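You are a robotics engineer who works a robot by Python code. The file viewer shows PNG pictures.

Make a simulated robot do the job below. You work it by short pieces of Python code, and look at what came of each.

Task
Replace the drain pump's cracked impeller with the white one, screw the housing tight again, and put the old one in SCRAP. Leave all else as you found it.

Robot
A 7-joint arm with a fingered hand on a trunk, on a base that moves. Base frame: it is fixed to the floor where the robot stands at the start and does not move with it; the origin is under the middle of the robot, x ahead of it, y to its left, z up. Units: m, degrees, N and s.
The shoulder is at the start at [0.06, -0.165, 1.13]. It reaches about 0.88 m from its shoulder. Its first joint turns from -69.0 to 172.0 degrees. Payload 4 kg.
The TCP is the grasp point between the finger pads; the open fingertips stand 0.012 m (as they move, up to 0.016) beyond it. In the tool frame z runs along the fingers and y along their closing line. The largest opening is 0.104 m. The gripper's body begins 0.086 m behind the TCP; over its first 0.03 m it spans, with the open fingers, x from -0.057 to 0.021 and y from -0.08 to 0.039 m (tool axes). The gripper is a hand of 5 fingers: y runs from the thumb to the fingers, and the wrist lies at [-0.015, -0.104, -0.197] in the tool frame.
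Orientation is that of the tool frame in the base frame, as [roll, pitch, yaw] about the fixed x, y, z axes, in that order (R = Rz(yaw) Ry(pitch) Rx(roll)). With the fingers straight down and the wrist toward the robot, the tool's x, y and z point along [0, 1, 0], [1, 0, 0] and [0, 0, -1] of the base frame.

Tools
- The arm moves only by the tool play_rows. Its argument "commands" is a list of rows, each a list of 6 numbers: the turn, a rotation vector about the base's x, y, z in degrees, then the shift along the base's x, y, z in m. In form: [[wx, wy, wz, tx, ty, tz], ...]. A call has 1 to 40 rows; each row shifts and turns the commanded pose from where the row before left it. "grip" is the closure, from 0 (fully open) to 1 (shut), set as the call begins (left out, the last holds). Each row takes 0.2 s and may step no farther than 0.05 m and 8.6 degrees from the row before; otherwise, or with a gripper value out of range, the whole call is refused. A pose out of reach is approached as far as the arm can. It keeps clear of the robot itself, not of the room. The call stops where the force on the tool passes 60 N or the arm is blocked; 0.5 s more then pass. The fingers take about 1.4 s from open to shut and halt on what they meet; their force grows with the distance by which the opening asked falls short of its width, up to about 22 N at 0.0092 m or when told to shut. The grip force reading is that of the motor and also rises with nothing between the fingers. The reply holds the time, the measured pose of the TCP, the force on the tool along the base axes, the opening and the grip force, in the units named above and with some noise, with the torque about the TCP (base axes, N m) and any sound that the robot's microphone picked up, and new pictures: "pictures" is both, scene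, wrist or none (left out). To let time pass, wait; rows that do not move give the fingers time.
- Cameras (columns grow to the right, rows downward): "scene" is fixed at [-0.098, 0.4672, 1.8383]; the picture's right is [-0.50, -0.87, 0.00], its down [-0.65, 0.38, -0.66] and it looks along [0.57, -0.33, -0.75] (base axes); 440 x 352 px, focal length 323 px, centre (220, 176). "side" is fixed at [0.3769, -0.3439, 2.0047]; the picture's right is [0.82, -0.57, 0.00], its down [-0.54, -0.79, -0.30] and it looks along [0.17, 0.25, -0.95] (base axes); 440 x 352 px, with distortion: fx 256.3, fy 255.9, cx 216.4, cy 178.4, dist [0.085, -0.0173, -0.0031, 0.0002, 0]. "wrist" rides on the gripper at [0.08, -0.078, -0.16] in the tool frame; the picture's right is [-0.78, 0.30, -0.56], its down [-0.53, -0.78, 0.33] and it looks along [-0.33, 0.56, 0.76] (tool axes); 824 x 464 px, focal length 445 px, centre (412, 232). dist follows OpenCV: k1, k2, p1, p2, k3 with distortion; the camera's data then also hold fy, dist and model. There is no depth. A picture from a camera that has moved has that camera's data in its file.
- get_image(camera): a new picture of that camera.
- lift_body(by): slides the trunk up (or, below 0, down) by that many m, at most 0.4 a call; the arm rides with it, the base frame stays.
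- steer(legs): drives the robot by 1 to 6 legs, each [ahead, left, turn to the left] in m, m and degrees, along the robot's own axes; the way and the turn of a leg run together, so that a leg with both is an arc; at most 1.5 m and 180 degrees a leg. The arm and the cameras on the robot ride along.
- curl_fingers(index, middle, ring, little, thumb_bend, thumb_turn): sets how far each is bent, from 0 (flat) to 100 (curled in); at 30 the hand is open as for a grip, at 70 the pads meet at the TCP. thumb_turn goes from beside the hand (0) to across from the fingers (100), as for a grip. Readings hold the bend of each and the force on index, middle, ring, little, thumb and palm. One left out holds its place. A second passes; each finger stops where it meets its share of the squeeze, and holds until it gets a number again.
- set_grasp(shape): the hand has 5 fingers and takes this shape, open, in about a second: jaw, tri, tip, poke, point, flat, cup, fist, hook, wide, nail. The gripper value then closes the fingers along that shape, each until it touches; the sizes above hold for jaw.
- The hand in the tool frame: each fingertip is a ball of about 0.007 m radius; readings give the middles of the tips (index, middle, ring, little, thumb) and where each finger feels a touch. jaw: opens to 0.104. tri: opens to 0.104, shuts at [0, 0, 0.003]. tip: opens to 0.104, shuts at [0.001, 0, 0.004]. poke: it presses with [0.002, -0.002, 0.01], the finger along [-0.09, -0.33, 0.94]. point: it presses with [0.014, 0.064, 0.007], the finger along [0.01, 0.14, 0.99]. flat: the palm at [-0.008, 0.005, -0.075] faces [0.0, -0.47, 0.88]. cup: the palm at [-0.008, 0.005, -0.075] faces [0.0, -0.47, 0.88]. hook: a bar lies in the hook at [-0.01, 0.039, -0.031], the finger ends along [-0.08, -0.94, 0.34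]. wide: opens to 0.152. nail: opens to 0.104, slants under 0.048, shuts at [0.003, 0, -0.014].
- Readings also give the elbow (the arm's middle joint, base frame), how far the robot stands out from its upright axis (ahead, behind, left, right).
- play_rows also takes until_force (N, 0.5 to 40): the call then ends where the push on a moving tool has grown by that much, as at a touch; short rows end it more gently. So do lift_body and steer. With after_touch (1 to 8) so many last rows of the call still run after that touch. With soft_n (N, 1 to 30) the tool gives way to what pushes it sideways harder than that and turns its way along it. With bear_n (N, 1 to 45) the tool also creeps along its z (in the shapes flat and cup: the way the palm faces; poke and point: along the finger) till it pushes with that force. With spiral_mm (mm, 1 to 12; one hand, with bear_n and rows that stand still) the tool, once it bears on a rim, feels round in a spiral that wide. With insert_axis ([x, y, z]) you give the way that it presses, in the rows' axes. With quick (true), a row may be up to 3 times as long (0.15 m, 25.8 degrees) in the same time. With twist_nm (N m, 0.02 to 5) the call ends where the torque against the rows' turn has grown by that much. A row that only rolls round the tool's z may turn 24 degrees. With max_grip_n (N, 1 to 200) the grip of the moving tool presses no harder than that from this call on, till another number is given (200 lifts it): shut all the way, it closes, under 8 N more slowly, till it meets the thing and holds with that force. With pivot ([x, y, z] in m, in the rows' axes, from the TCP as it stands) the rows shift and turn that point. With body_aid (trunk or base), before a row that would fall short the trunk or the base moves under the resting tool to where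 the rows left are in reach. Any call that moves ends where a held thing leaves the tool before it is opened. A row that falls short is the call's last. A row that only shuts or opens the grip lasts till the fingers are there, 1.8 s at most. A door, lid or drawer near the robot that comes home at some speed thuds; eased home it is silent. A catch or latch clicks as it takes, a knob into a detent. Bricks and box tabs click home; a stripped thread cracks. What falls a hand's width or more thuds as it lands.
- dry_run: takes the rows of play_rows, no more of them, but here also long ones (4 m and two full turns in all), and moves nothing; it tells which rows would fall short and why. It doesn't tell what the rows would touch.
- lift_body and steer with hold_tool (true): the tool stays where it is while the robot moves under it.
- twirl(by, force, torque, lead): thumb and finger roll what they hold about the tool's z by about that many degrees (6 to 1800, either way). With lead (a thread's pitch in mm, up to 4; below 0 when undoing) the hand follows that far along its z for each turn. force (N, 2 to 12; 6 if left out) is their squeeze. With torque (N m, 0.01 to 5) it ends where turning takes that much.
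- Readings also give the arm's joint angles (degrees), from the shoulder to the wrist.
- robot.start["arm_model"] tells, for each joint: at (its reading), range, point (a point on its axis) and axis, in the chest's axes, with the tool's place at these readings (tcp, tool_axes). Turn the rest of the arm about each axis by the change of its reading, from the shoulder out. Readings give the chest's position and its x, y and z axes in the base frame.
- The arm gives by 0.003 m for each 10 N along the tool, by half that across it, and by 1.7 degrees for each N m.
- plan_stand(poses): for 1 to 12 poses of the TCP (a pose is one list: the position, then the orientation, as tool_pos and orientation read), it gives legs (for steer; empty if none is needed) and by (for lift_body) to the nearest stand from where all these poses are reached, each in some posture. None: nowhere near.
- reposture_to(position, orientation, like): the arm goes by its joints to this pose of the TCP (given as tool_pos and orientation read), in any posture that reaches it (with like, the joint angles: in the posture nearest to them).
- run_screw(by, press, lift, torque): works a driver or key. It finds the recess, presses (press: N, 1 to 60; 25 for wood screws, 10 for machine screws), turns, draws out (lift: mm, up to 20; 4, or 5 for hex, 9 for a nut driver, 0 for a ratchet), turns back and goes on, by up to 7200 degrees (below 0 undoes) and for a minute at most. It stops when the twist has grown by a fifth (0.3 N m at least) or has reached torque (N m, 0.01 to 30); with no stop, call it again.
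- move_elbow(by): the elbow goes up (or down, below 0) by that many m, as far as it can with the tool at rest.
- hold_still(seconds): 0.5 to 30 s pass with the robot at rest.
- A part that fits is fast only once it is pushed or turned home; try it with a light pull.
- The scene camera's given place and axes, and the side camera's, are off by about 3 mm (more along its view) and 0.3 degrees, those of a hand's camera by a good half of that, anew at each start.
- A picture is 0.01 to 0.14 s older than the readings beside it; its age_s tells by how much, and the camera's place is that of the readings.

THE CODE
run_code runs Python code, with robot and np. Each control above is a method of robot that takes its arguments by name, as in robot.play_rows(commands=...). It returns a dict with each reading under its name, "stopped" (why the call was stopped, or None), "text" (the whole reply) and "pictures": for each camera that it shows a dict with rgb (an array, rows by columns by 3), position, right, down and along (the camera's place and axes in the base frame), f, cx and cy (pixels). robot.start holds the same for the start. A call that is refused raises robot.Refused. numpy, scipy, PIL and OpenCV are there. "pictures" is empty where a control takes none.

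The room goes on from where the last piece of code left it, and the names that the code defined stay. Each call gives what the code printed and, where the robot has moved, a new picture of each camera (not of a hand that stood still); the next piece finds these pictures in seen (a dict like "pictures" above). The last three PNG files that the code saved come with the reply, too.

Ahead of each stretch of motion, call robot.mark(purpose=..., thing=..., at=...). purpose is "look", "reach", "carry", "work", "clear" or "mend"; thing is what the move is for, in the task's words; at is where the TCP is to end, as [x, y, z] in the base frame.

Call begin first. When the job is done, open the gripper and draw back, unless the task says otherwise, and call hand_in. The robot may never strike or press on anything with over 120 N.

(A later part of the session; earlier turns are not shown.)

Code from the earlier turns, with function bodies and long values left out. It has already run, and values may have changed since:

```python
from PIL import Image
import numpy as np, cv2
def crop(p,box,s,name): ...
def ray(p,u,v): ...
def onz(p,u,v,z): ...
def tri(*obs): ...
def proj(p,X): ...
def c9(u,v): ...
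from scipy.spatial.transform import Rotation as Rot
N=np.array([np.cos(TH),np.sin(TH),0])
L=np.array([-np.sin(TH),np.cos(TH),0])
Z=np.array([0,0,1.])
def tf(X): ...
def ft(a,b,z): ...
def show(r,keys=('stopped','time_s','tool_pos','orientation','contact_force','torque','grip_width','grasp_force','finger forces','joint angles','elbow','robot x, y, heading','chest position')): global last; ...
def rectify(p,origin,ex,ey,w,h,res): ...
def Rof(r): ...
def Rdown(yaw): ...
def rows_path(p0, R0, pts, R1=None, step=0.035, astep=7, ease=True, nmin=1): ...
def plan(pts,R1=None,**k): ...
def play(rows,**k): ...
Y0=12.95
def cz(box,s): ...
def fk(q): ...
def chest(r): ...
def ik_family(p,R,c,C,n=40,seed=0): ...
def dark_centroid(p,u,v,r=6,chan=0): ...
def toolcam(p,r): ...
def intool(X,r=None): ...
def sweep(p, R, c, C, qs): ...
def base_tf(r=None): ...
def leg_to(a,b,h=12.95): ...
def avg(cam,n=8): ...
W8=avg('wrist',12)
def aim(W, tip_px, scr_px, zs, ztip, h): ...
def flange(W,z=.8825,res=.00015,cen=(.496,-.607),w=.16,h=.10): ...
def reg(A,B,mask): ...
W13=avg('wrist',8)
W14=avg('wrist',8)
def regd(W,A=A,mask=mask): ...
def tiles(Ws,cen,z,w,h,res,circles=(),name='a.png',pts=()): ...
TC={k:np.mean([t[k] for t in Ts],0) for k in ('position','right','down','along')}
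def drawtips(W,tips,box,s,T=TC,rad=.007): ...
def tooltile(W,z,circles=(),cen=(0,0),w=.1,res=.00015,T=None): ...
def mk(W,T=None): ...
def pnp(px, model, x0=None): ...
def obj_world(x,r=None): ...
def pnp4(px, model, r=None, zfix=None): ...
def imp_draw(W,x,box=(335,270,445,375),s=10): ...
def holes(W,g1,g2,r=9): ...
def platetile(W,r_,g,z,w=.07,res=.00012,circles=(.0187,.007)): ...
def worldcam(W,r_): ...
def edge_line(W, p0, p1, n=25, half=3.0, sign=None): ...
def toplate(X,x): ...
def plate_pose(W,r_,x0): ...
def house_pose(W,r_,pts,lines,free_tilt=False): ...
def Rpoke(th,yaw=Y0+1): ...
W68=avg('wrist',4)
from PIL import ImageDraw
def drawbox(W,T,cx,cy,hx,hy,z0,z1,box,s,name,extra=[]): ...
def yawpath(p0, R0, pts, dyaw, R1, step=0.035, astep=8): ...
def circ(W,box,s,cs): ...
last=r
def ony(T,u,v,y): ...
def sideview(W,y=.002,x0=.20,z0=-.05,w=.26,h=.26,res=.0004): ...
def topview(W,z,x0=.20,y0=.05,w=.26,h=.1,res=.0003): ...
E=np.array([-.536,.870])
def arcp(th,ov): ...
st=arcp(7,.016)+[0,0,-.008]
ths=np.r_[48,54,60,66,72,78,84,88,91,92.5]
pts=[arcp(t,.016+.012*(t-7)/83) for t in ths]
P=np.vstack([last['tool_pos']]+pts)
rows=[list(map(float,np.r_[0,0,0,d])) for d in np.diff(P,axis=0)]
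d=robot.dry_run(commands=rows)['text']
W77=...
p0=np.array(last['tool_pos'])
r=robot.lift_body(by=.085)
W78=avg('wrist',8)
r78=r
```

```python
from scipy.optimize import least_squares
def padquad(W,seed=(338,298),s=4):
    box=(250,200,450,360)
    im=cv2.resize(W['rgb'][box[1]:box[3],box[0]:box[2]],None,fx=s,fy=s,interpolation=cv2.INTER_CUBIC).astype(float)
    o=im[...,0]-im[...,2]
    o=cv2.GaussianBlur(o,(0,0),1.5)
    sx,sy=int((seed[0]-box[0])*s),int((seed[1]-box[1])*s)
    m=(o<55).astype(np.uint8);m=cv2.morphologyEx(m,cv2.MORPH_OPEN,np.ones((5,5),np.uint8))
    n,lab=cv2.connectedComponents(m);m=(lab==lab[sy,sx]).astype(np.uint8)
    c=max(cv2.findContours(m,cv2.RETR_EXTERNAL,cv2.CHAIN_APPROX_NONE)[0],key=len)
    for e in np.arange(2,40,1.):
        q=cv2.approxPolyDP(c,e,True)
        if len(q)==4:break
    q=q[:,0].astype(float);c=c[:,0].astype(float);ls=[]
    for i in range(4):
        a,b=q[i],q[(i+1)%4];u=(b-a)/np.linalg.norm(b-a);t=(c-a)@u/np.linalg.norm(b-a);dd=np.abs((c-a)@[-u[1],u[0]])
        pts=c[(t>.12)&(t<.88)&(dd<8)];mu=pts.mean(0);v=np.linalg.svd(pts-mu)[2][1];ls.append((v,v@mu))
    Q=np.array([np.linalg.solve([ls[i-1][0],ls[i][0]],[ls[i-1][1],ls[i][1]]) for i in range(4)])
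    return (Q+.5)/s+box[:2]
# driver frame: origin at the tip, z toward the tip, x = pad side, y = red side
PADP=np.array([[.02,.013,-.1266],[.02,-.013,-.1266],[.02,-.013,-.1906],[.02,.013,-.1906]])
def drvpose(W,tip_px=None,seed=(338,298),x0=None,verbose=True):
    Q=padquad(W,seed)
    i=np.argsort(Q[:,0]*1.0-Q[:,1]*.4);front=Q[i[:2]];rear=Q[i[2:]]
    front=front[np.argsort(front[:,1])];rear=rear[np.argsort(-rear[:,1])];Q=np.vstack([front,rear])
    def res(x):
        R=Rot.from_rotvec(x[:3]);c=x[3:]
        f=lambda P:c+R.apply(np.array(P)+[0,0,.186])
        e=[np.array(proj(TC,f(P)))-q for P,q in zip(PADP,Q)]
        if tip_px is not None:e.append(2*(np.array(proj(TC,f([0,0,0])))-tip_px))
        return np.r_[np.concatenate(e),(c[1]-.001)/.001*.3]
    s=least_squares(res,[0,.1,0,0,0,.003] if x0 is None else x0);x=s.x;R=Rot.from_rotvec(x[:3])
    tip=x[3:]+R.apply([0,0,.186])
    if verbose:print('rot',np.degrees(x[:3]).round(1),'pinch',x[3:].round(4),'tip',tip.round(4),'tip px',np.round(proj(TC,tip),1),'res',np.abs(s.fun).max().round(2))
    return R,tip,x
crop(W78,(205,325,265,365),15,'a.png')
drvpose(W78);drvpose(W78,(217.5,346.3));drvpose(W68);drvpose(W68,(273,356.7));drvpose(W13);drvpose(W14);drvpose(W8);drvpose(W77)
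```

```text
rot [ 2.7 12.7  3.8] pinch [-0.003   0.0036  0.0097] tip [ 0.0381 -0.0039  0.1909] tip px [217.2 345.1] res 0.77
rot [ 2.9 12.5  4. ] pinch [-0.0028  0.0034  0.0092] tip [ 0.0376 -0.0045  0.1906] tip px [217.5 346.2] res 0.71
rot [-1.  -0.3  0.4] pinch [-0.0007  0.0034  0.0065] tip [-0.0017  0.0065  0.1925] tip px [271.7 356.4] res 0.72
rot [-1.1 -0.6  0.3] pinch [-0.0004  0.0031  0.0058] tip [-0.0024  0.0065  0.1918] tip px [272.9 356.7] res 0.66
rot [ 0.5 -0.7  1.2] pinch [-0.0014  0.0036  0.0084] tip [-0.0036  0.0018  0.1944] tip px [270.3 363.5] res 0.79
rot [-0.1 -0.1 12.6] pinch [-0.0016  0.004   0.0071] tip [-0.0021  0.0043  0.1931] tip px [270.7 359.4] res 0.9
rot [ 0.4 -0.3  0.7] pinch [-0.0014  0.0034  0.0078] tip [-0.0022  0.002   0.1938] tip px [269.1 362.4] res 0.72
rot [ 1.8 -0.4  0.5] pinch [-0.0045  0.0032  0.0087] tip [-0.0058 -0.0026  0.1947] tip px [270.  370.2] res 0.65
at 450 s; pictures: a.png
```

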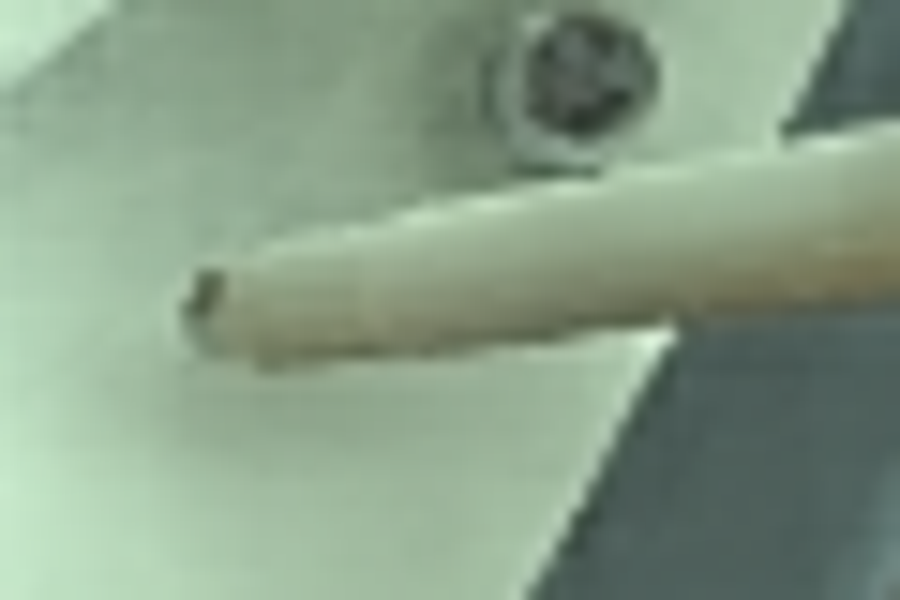

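```python
def drv(W,tip_px=None,seed=(338,298),verbose=True):
    R,tip,x=drvpose(W,tip_px,seed,verbose=verbose)
    c=np.array(TC['position']);return R,c+.98*(tip-c)
RIN,TIP=drv(W78,(217.8,346.0));print(TIP)
def tipw(r=None):
    r=r or last;return np.array(r['tool_pos'])+Rof(r).apply(TIP)
def tiprows(pts,R1=None,step=.02,astep=7,nmin=1):
    R0=Rof(last);rows=np.array(rows_path(tipw(),R0,pts,R1,step=step,astep=astep,nmin=nmin));R=R0;out=[]
    for w in rows:
        Rn=Rot.from_rotvec(w[:3],degrees=True)*R
        out.append(list(map(float,np.r_[w[:3],w[3:]-(Rn.apply(TIP)-R.apply(TIP))])));R=Rn
    return out
Rh=lambda yaw:Rdown(Y0+yaw)*RIN.inv()
print(tf(tipw()))
s=tf(onz(worldcam(W78,r78),205+578/15,325+78/15,.8858));print('S1 seen',s)
g=ft(.495,-.5505,.8858+.009)
rows=tiprows([g+[0,0,.022],g],Rh(125),step=.012)
d=robot.dry_run(commands=rows)['text'];print(len(rows),d[:150])
if d.startswith('every'):
    r=play(rows);print(tf(tipw()))
    W79=avg('wrist',8);r79=r
    crop(W79,(195,325,255,365),15,'a.png')
```

```text
rot [ 2.8 12.4  3.9] pinch [-0.0028  0.0033  0.0091] tip [ 0.0375 -0.0043  0.1906] tip px [217.8 345.9] res 0.7
[ 0.0384 -0.0057  0.1836]
[ 0.5233 -0.5661  0.9333]
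S1 seen [ 0.493  -0.549   0.8858]
10 every row is in reach
fingertips at the last pose, as now bent (base frame): [[0.58, -0.417, 1.078], [0.591, -0.405, 1.082], [0.616, -0.424, 1.152], [
stopped None
time_s 452.1
tool_pos [0.6043, -0.428, 1.0822]
orientation [177.8, 12.6, -128.5]
contact_force [0.8, 0.1, -2.8]
torque [-0.02, -0.01, -0.01]
grip_width 0.0313
grasp_force 21.8
finger forces [12.1, 9.4, 0.0, 0.1, 21.2, 0.1]
joint angles [91.1, 58.5, -99.9, 91.5, 131.5, -76.7, -107.8]
elbow [0.4394, -0.73, 1.3244]
robot x, y, heading [0.082, -0.3584, 13.6]
chest position [0.0897, -0.36, 1.3247]
* touch [[0.0086, 0.0211, 0.0041], [-0.0085, 0.0208, 0.0045], None, None, [0.0002, -0.0203, 0.003]]
* joints allow a turn about the tool's z of [80.0, -100.0]
table frame [ 0.493  -0.5525  1.0822]
[ 0.4942 -0.5499  0.8946]
at 452 s; pictures: scene, wrist, side, a.png
```

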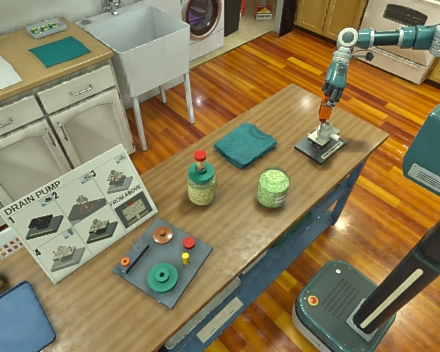

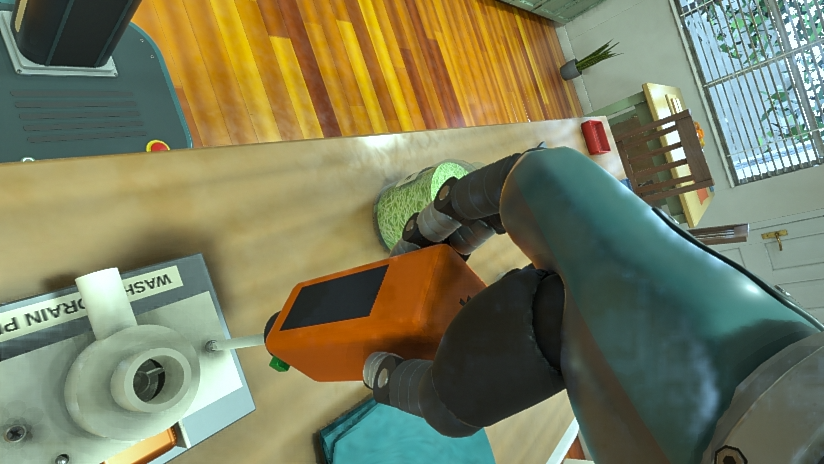

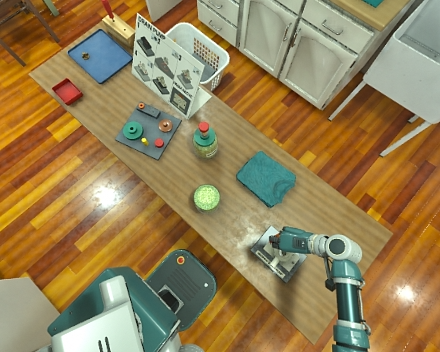

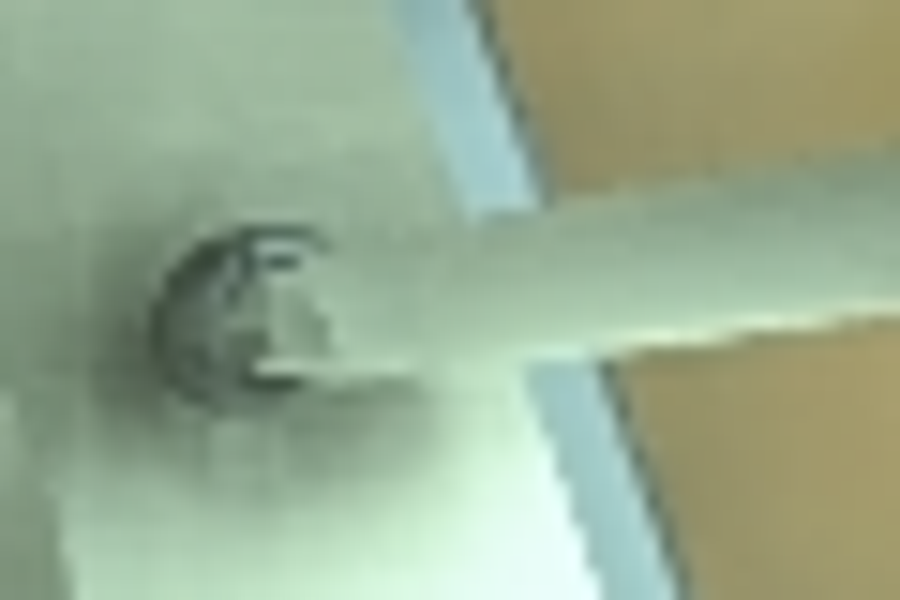

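```python
def zoom(W,c,name,hw=14,s=32):
    u,v=int(c[0]),int(c[1]);im=W['rgb'][v-hw:v+hw,u-hw:u+hw+8].astype(float)
    im=np.clip((im-im.min())/(np.percentile(im,99)-im.min()),0,1)*255
    I=Image.fromarray(im.astype(np.uint8)).resize(((2*hw+8)*s,2*hw*s),Image.LANCZOS);d=ImageDraw.Draw(I)
    for k in range(0,2*hw+8,2): d.text((k*s,0),str(u-hw+k),fill='red');d.line([k*s,12,k*s,22],fill='red')
    for k in range(0,2*hw,2): d.text((0,k*s),str(v-hw+k),fill='red');d.line([22,k*s,32,k*s],fill='red')
    I.save(name)
W79=avg('wrist',12)
zoom(W79,(213,346),'a.png')
drv(W79);RIN,TIP=drv(W79,(213.6,346.2));print(TIP,tf(tipw()))
Wc=worldcam(W79,last)
print(tf(onz(Wc,212.0,346.2,.8858)),proj(Wc,[*tipw()[:2],.8858]), (Rof(last)*RIN).apply([0,0,1]))
```

```text
rot [ 3.5 14.1  1.5] pinch [-0.0031  0.0034  0.0086] tip [ 0.0425 -0.0072  0.1887] tip px [209.8 346.2] res 0.71
rot [ 2.9 13.3  1.2] pinch [-0.0023  0.0025  0.0065] tip [ 0.0404 -0.0064  0.1873] tip px [213.4 346.2] res 1.11
[ 0.0412 -0.0078  0.1803] [ 0.4929 -0.5538  0.897 ]
[ 0.4937 -0.55    0.8858] [206.6163 347.2739] [ 0.0008 -0.0159 -0.9999]
at 452 s; pictures: a.png
```

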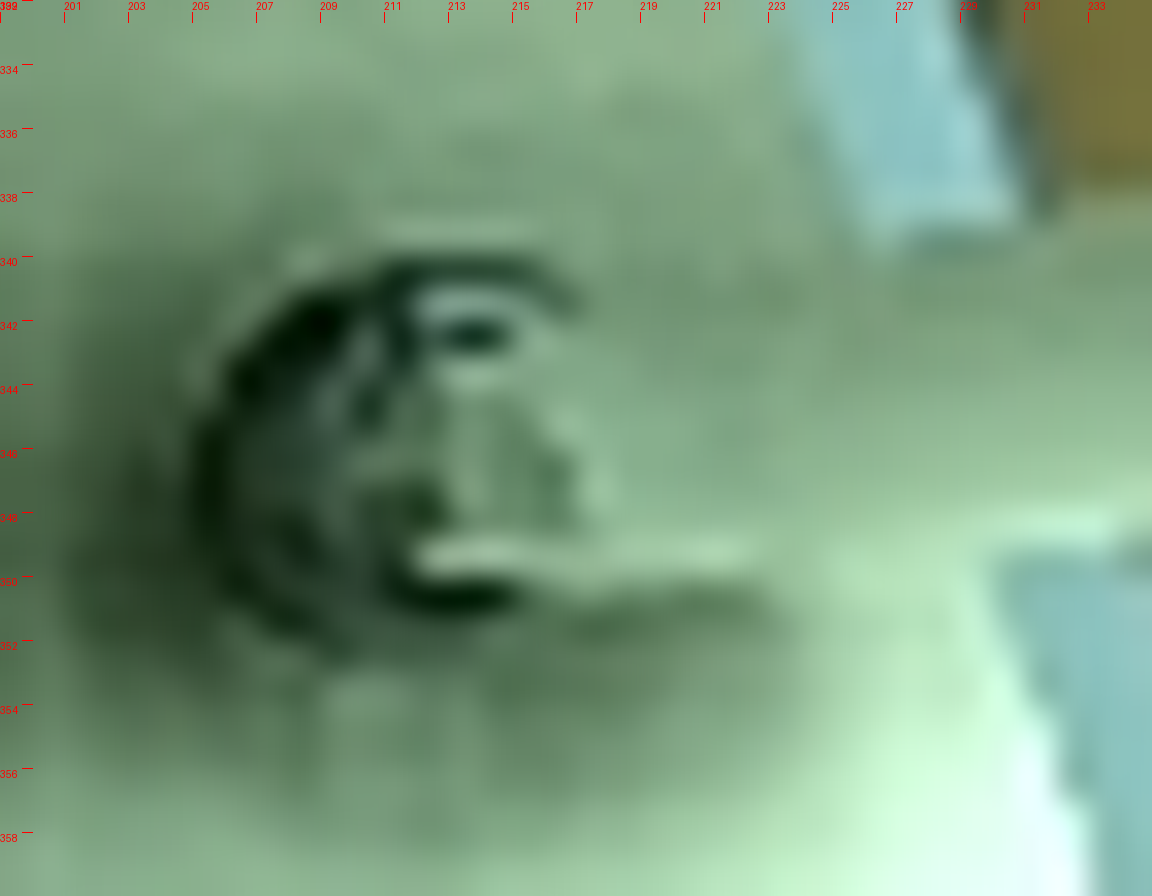

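```python
TIP=onz(TC,213.3,346.4,.1835)
Wc=worldcam(W79,last);sw=onz(Wc,212.3,346.2,.8858)
dxy=sw-tipw();print(np.round([dxy@N,dxy@L,dxy[2]],4));dxy[2]=0
robot.mark(purpose='work',thing='left housing screw: set the bit in and check it is tight',at=list(map(float,np.array(last['tool_pos'])+dxy+[0,0,-.012])))
rows=[list(map(float,np.r_[0,0,0,dxy+[0,0,-.002]]))]+[[0,0,0,0,0,-.0015]]*2+[[0,0,0,0,0,-.001]]*9
r=play(rows,until_force=2.5);print(tf(tipw()))
W80=avg('wrist',8);r80=r;zoom(W80,(213,346),'a.png');drv(W80)
```

```text
[ 0.0005  0.0028 -0.0083]
stopped stopped in row 10: the force on the tool changed by as much as was asked; the commanded pose now lies on the row's line, as far along as the tool got
time_s 454.7
tool_pos [0.6058, -0.4243, 1.0742]
orientation [177.8, 12.6, -128.4]
contact_force [0.2, 0.6, -2.9]
torque [0.03, -0.03, -0.02]
grip_width 0.032
grasp_force 22.1
finger forces [11.8, 10.7, 0.0, 0.1, 22.3, 0.0]
joint angles [90.0, 58.0, -99.7, 91.2, 131.0, -76.0, -108.2]
elbow [0.4359, -0.725, 1.3231]
robot x, y, heading [0.082, -0.3584, 13.6]
chest position [0.0898, -0.3598, 1.3247]
* touch [[0.0093, 0.0208, 0.0039], [-0.0079, 0.0197, 0.0042], None, None, [-0.0001, -0.022, 0.0029]]
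* joints allow a turn about the tool's z of [70.0, -100.0]
* stopped in row 10 the force on the tool changed by as much as was asked; the commanded pose now lies on the row's line, as far along as the tool got
table frame [ 0.4953 -0.5493  1.0742]
[ 0.4956 -0.5494  0.8861]
rot [ 2.9 13.8  1. ] pinch [-0.0026  0.0028  0.0078] tip [ 0.0419 -0.006   0.1882] tip px [211.5 345. ] res 0.54
at 455 s; pictures: scene, wrist, side, a.png
```

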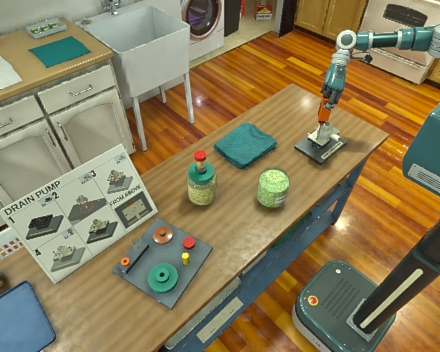

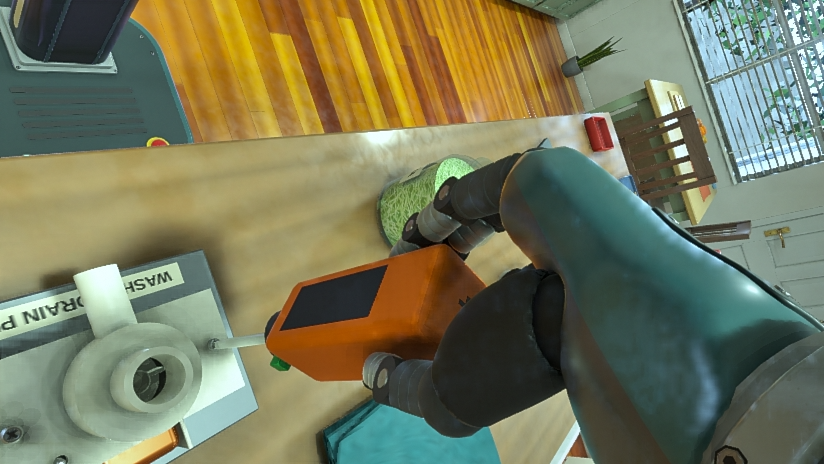

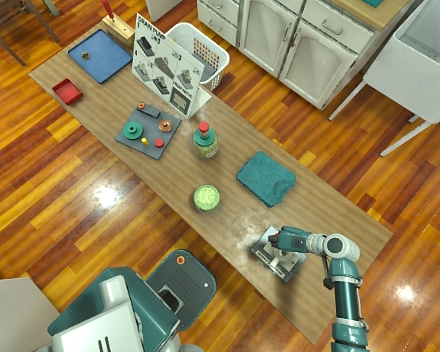

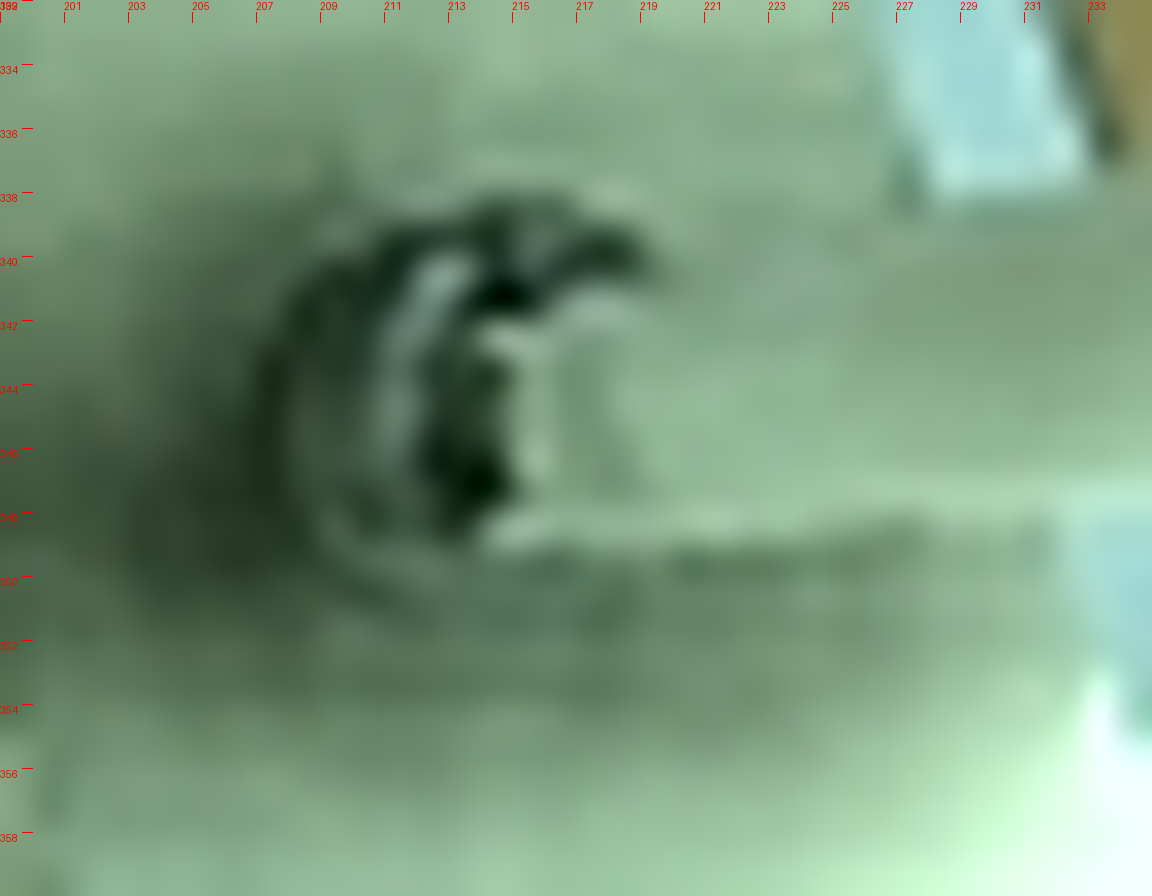

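```python
def brief(r):
    global last;last=r
    print('t',r['time_s'],'tip',np.round(tf(tipw(r)),4),'F',r.get('mean force',r['contact_force']),'T',r['torque'],'ff',r['finger forces'][:3],r['finger forces'][4],'heard',r.get('heard'),'|',(r['stopped'] or '')[:90])
    print('   tips',r['fingertips'][0],r['fingertips'][1],r['fingertips'][4],'w',r['grip_width'])
def down(dz,n=1,hold=3,**k):
    r=robot.play_rows(commands=[[0,0,0,0,0,-dz/n]]*n+[[0]*6]*hold,**k);brief(r);return r
r=down(.0015,2)
F=r.get('mean force',r['contact_force'])[2]
if F<0.5: r=down(.001)
W81=avg('wrist',6);r81=r;zoom(W81,(213,346),'a.png');drv(W81)
```

```text
t 455.8 tip [ 0.4947 -0.5482  0.884 ] F [-0.18, -0.17, -2.88] T [-0.04, -0.01, -0.03] ff [12.0, 9.9, 0.0] 22.0 heard None | 
   tips [0.0086, 0.025, 0.0033] [-0.0079, 0.0245, 0.0038] [0.0008, -0.0263, 0.003] w 0.0319
t 456.7 tip [ 0.4945 -0.5485  0.8838] F [-0.14, -0.08, 0.24] T [0.02, 0.02, -0.02] ff [12.1, 10.4, 0.0] 22.3 heard None | 
   tips [0.0086, 0.025, 0.0033] [-0.0079, 0.0245, 0.0038] [0.0008, -0.0263, 0.003] w 0.032
rot [ 2.4 13.2  2.4] pinch [-0.0019  0.0025  0.0071] tip [ 0.0407 -0.0045  0.188 ] tip px [214.3 343.7] res 0.44
at 457 s; pictures: scene, wrist, side, a.png
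```

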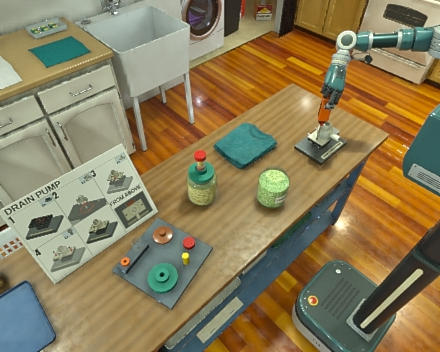

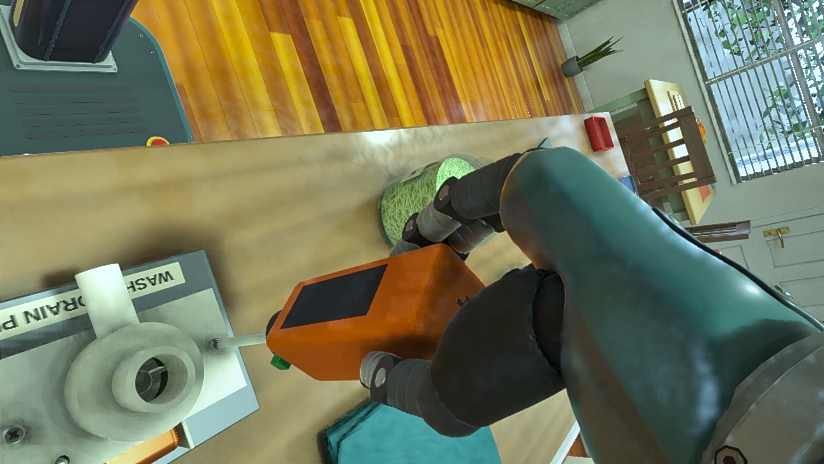

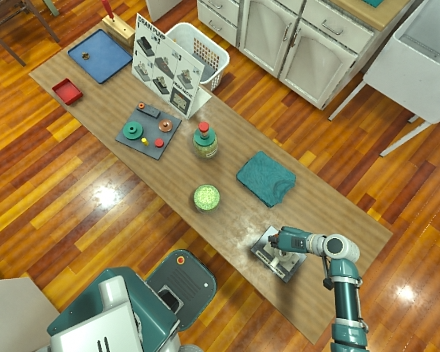

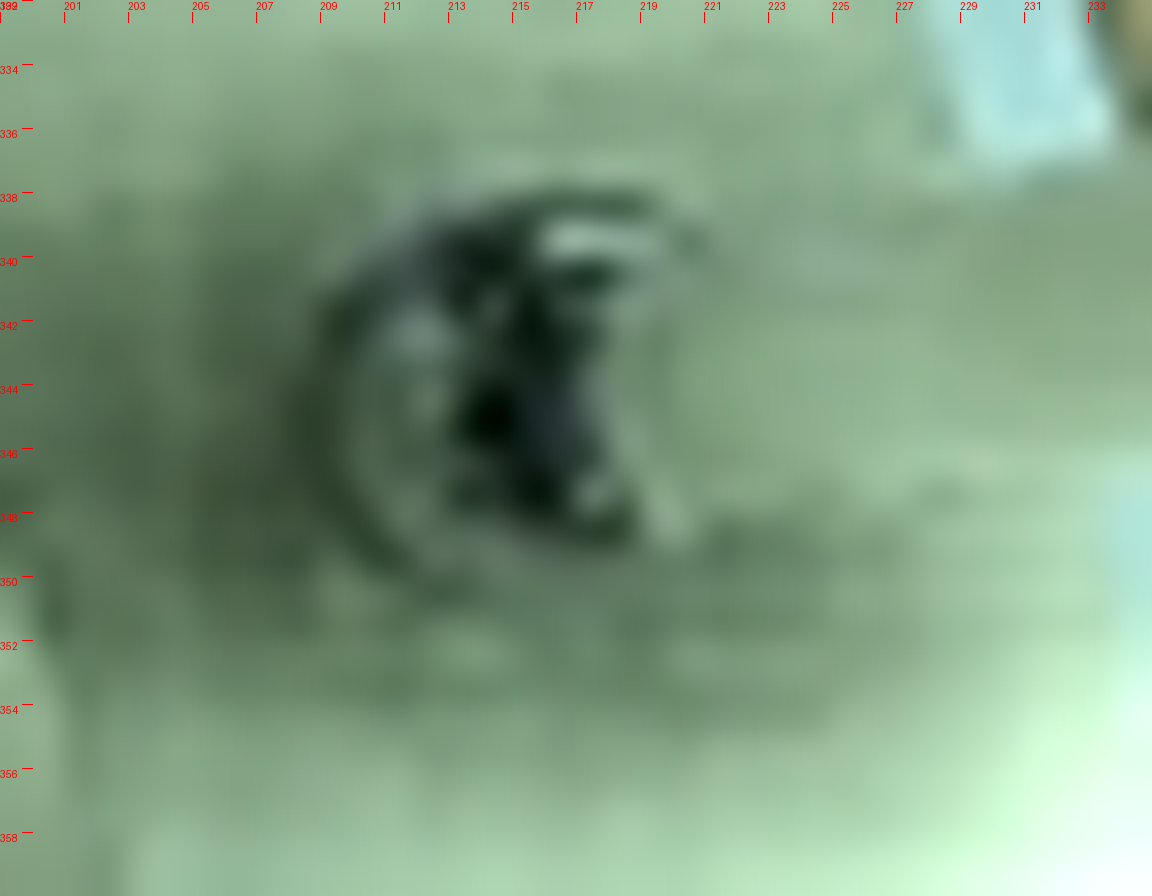

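```python
TIP=onz(TC,215.8,344.0,.1835)
def twrows(deg,step=3,dz=0):
    n=int(np.ceil(abs(deg)/step));R=Rof(last);out=[]
    for i in range(n):
        w=np.array([0,0,-deg/n]);Rn=Rot.from_rotvec(w,degrees=True)*R
        out.append(list(map(float,np.r_[w,-(Rn.apply(TIP)-R.apply(TIP))+[0,0,-dz/n]])));R=Rn
    return out
print(robot.dry_run(commands=twrows(110,5))['text'][:200])
r=robot.play_rows(commands=twrows(30,3,.0005)+[[0]*6]*3,twist_nm=.25);brief(r);print(r['orientation'])
W82=avg('wrist',6);r82=r;zoom(W82,(213,346),'a.png');drv(W82)
```

```text
every row is in reach
fingertips at the last pose, as now bent (base frame): [[0.618, -0.402, 1.066], [0.626, -0.417, 1.07], [0.6, -0.435, 1.141], [0.605, -0.444, 1.148], [0.579, -0.436, 1.067]]
t 459.4 tip [ 0.4929 -0.5475  0.8825] F [-0.16, 0.4, -0.66] T [0.06, 0.03, -0.01] ff [11.0, 11.0, 0.1] 21.7 heard None | 
   tips [0.0086, 0.025, 0.0033] [-0.0078, 0.0252, 0.0032] [0.0008, -0.0263, 0.003] w 0.0319
[177.9, 12.7, -158.1]
rot [ 2.5 12.7  1.7] pinch [-0.0023  0.0025  0.0071] tip [ 0.0388 -0.0049  0.1884] tip px [216.4 345.5] res 0.44
at 459 s; pictures: scene, wrist, side, a.png
```

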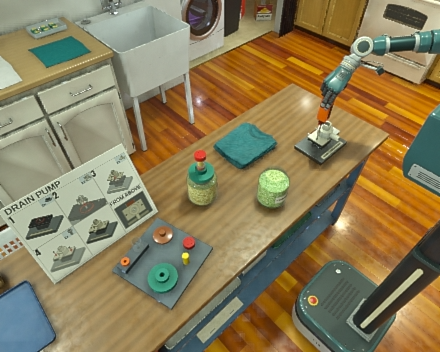

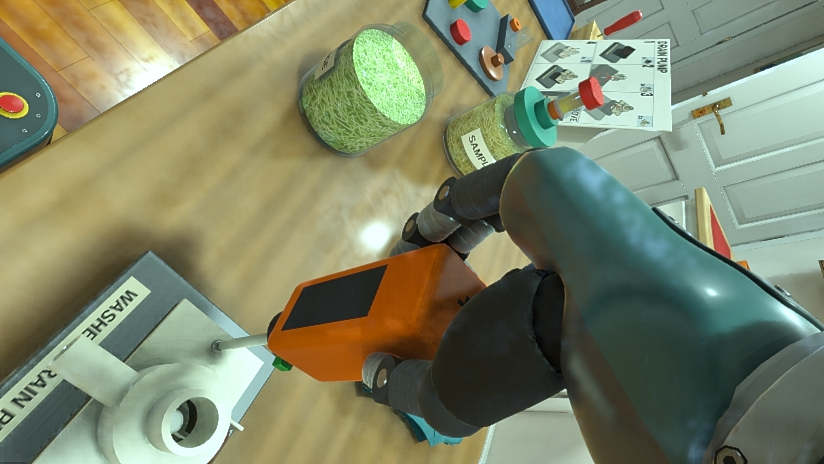

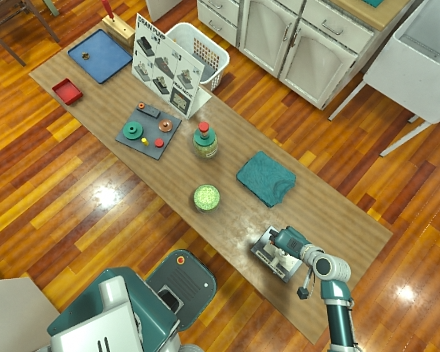

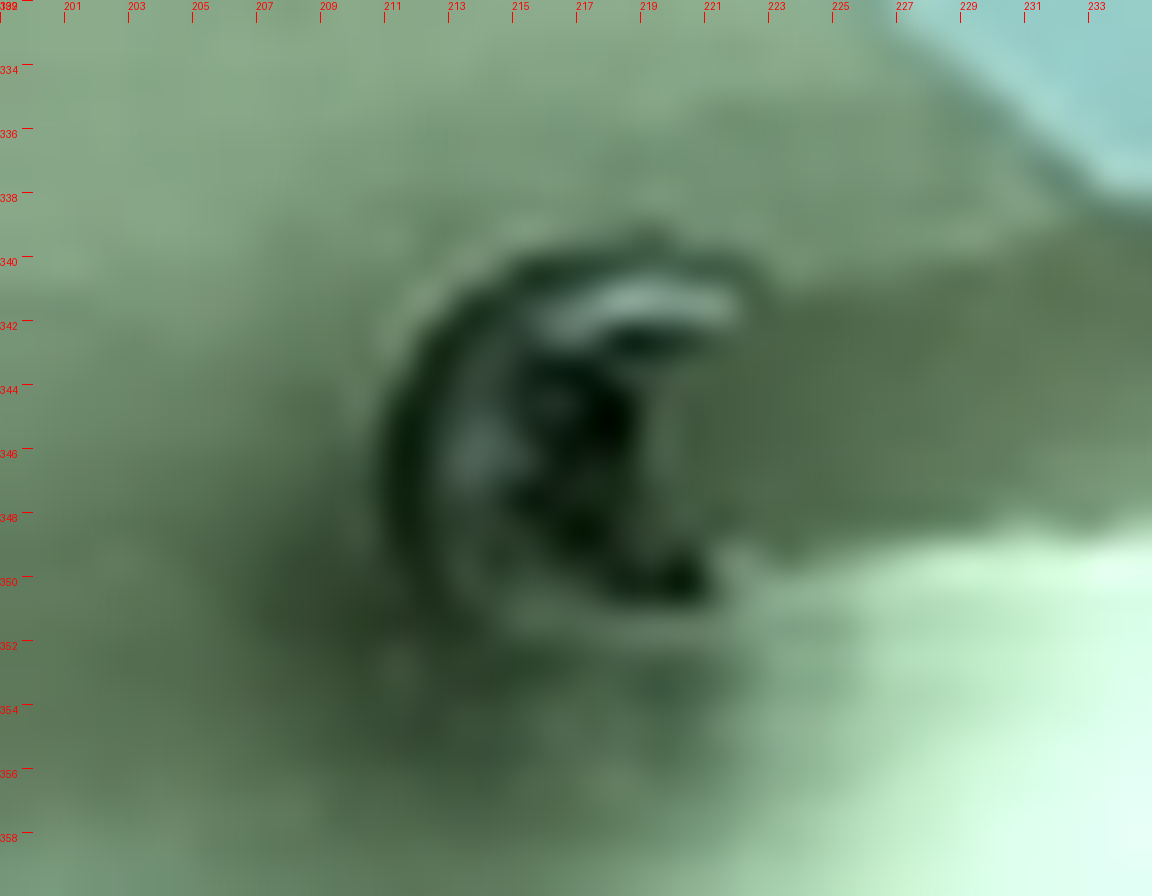

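```python
TIP=onz(TC,217.5,346.0,.1835)
r=down(.001,1,2)
r=robot.play_rows(commands=twrows(45,3,.0003)+[[0]*6]*3,twist_nm=.25);brief(r);print(r['orientation'])
W83=avg('wrist',6);r83=r;zoom(W83,(213,346),'a.png');drv(W83)
```

```text
t 460.1 tip [ 0.4953 -0.5483  0.8826] F [-0.12, 0.4, 1.32] T [0.03, 0.02, 0.01] ff [11.2, 11.1, 0.0] 21.7 heard None | 
   tips [0.0086, 0.025, 0.0033] [-0.0078, 0.0252, 0.0032] [0.0008, -0.0263, 0.003] w 0.0319
t 462.3 tip [ 0.4958 -0.5454  0.8844] F [0.4, 1.1, -1.4] T [0.02, 0.03, 0.28] ff [10.5, 11.2, 0.0] 21.4 heard None | stopped in row 7: the torque grew by the amount asked; the commanded pose is now the measu
   tips [0.0097, 0.0242, 0.0037] [-0.0092, 0.0248, 0.0033] [-0.0017, -0.0256, 0.0027] w 0.0316
[177.4, 12.9, -176.9]
rot [ 2.9 13.5 -2.6] pinch [-0.004   0.0031  0.0084] tip [ 0.0392 -0.0073  0.189 ] tip px [213.8 348.4] res 0.62
at 462 s; pictures: scene, wrist, side, a.png
```

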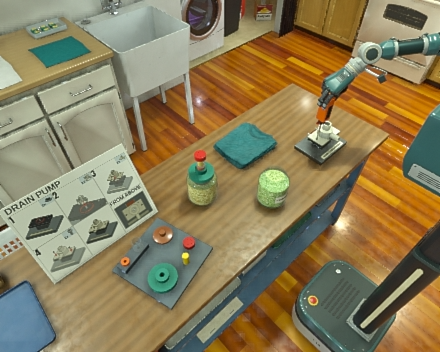

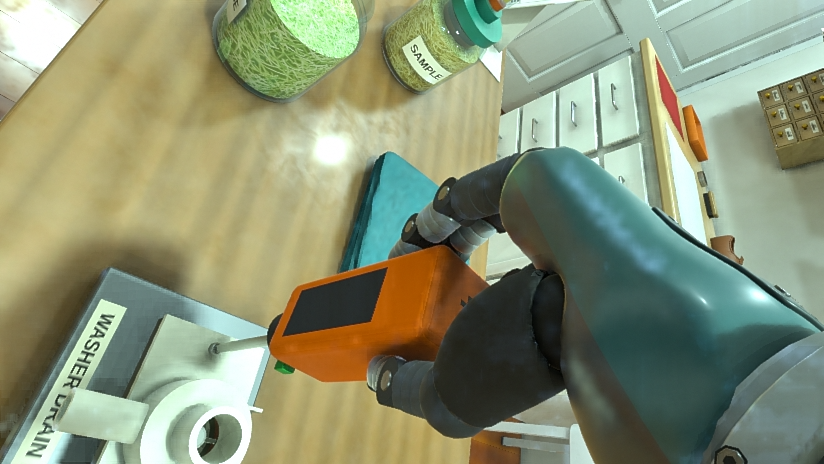

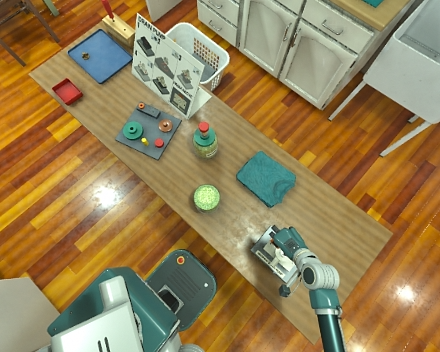

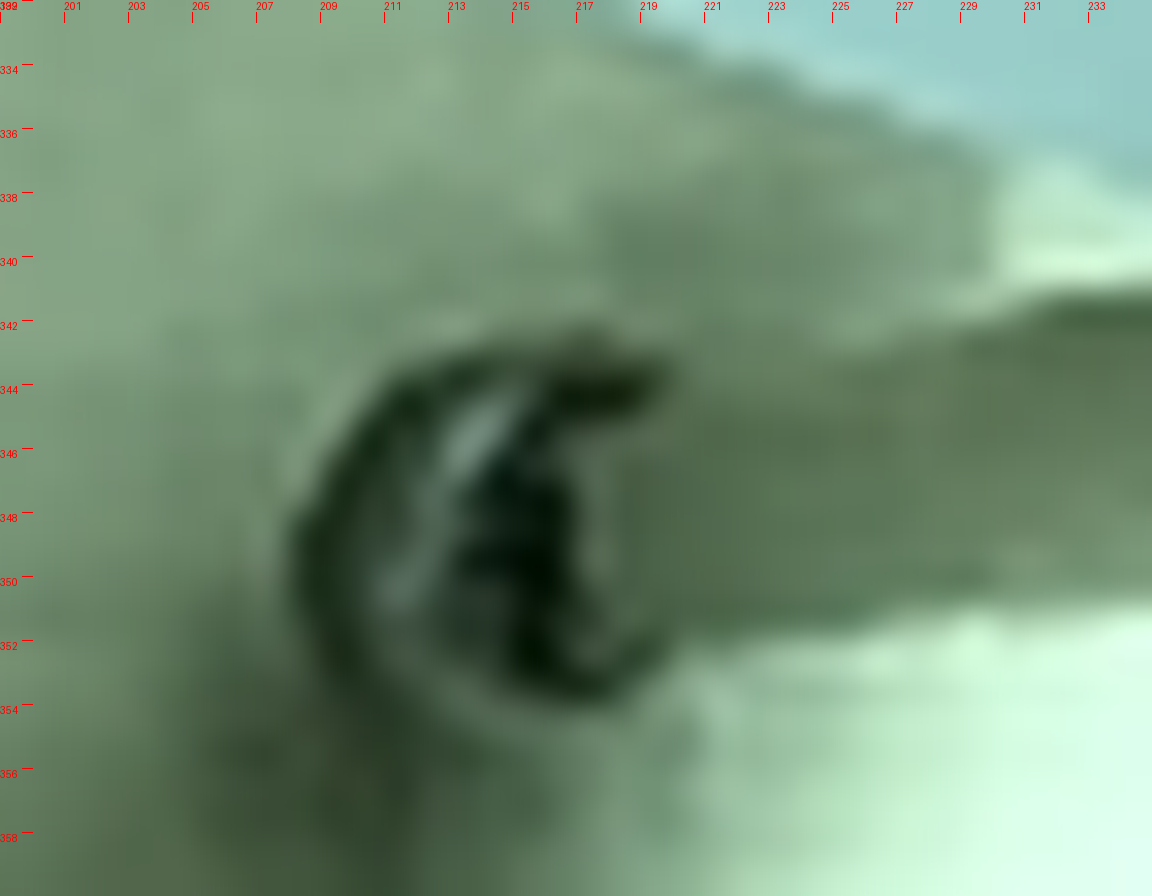

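```python
TIP=onz(TC,215.3,348.8,.1835)
r=robot.play_rows(commands=[[0,0,0,0,0,-.0012]]+twrows(6,1.5)+[[0]*6]*3);brief(r);print(r['orientation'])
W84=avg('wrist',6);r84=r;zoom(W84,(213,346),'a.png');drv(W84)
```

```text
t 464.1 tip [ 0.4947 -0.5495  0.884 ] F [-0.42, -0.38, 1.42] T [-0.06, 0.03, 0.1] ff [11.7, 11.1, 0.1] 23.0 heard None | 
   tips [0.0083, 0.0249, 0.0039] [-0.0092, 0.0248, 0.0033] [0.0016, -0.0261, 0.0023] w 0.0328
[178.0, 12.8, 176.8]
rot [ 3.2 12.7  2.1] pinch [-0.0027  0.003   0.008 ] tip [ 0.0385 -0.0064  0.1892] tip px [215.4 347.8] res 0.61
at 464 s; pictures: scene, wrist, side, a.png
```

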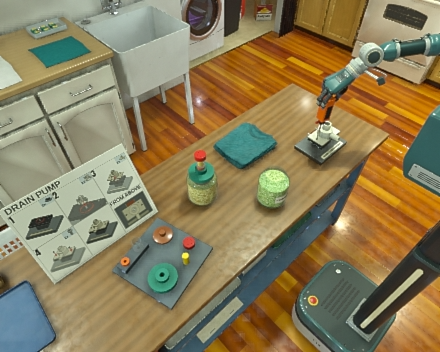

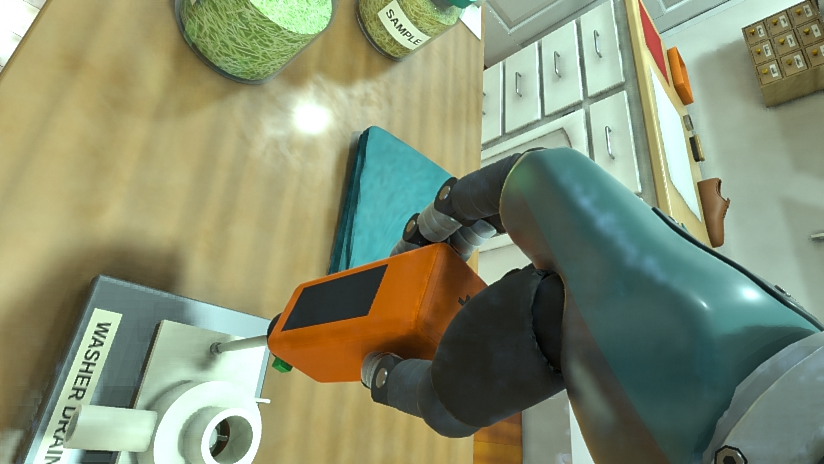

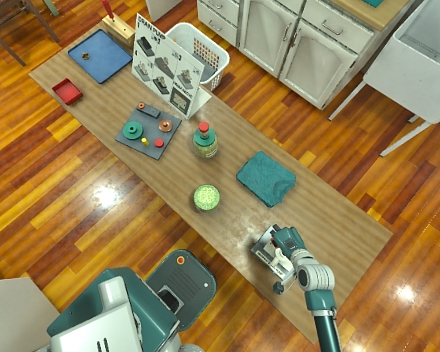

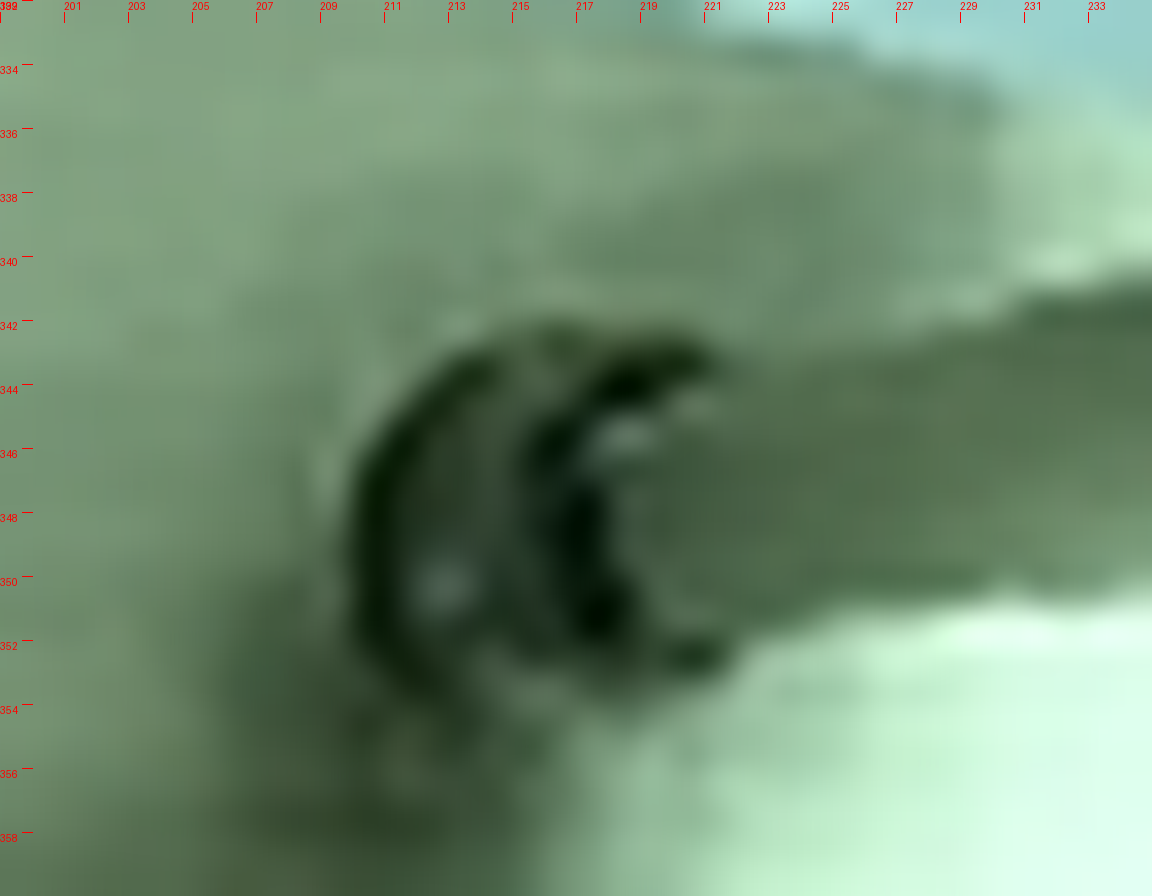

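```python
TIP=onz(TC,216.5,348.0,.1835)
r=robot.play_rows(commands=twrows(-20,4)+[[0]*6]*3,twist_nm=.2);brief(r);print(r['orientation'])
W85=avg('wrist',6);r85=r;zoom(W85,(213,346),'a.png');drv(W85)
```

```text
t 466.2 tip [ 0.4959 -0.5482  0.8842] F [0.08, -0.41, 2.05] T [-0.11, -0.03, -0.11] ff [12.7, 9.9, 0.0] 23.0 heard None | 
   tips [0.0083, 0.0249, 0.0039] [-0.0088, 0.0238, 0.0039] [0.0022, -0.0255, 0.0032] w 0.0332
[177.9, 13.0, -163.7]
rot [ 3.4 12.9  4.1] pinch [-0.0025  0.003   0.0079] tip [ 0.0392 -0.0063  0.189 ] tip px [214.6 347.2] res 0.61
at 466 s; pictures: scene, wrist, side, a.png
```

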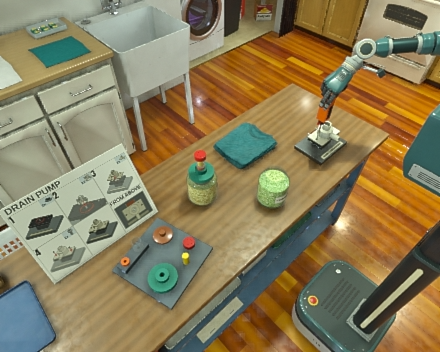

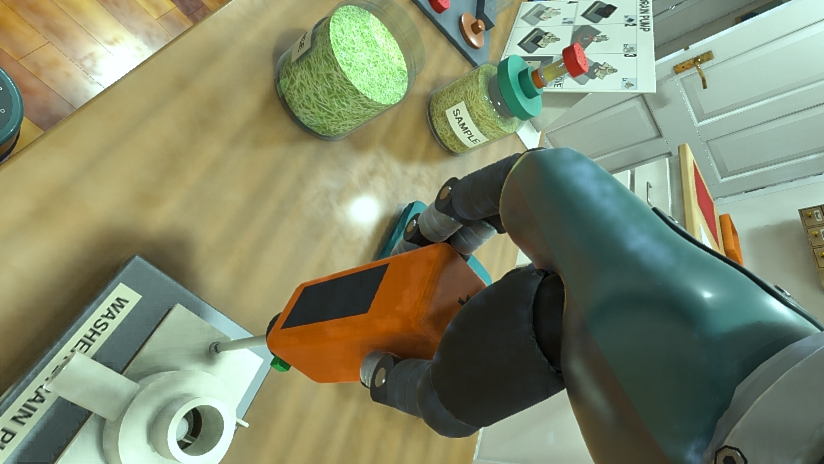

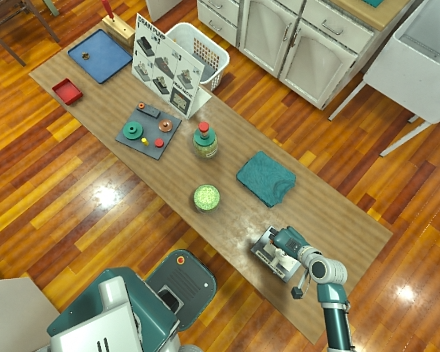

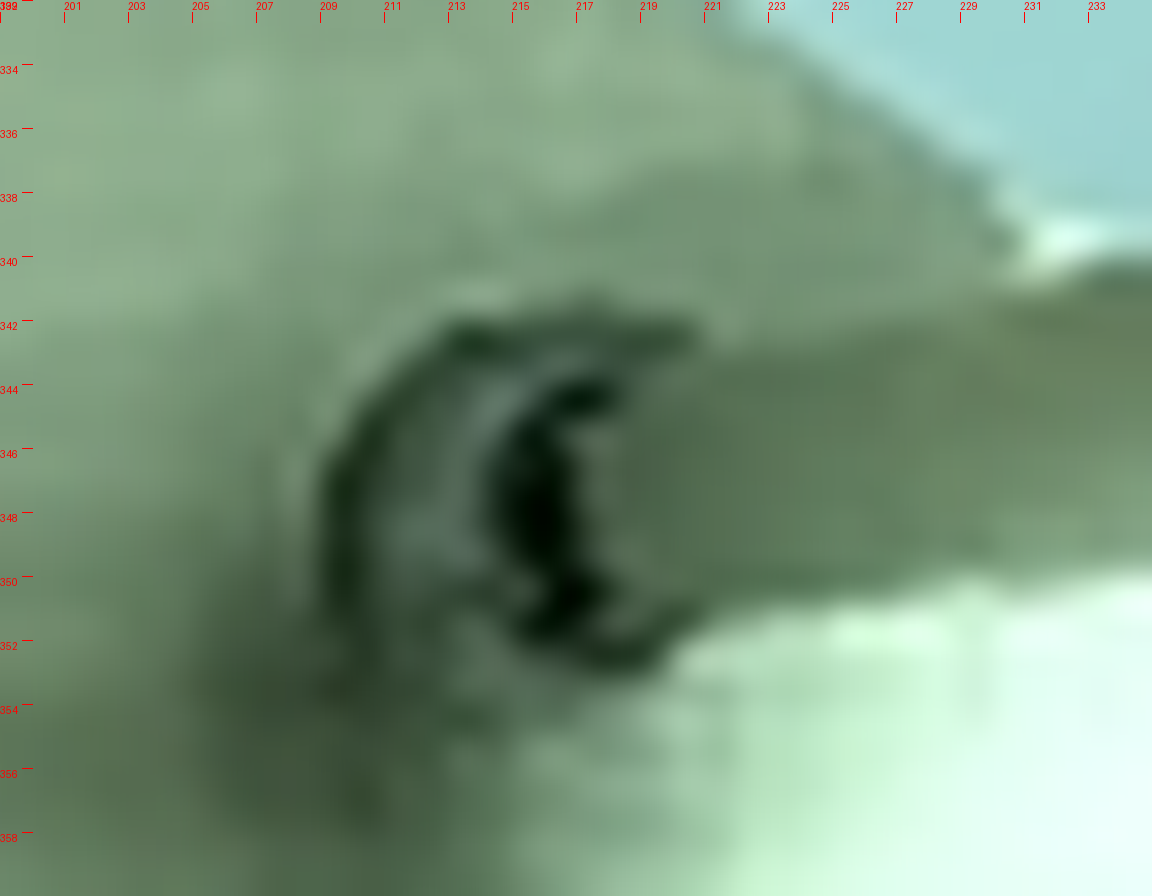

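```python
TIP=onz(TC,215.8,347.6,.1835)
print(robot.dry_run(commands=twrows(130,5))['text'][:100])
LOG=[]
for i in range(4):
    r=robot.play_rows(commands=twrows(24,4),twist_nm=.33 if i==0 else .2);brief(r);print(r['orientation'])
    W=avg('wrist',3);drv(W);LOG.append((r,W))
    if r['stopped'] or r['torque'][2]>.22 or r['contact_force'][2]>4.5 or r['contact_force'][2]<-1: break
ims=[]
for r_,W in LOG:
    zoom(W,(213,346),'t.png',s=16);ims.append(np.array(Image.open('t.png')))
Image.fromarray(np.hstack(ims)).save('a.png')
```

```text
every row is in reach
fingertips at the last pose, as now bent (base frame): [[0.633, -0.423, 1.065]
t 467.9 tip [ 0.4934 -0.5484  0.8831] F [0.2, -0.1, -1.6] T [0.1, -0.02, 0.14] ff [10.5, 11.9, 0.0] 21.7 heard None | 
   tips [0.007, 0.024, 0.0042] [-0.0081, 0.0253, 0.0043] [-0.0032, -0.0261, 0.0028] w 0.0326
[177.8, 12.7, 172.5]
rot [ 2.6 12.8 -3.6] pinch [-0.0046  0.0031  0.0079] tip [ 0.0363 -0.0066  0.1891] tip px [218.  349.4] res 0.63
at 468 s; pictures: scene, wrist, side, t.png, a.png
```

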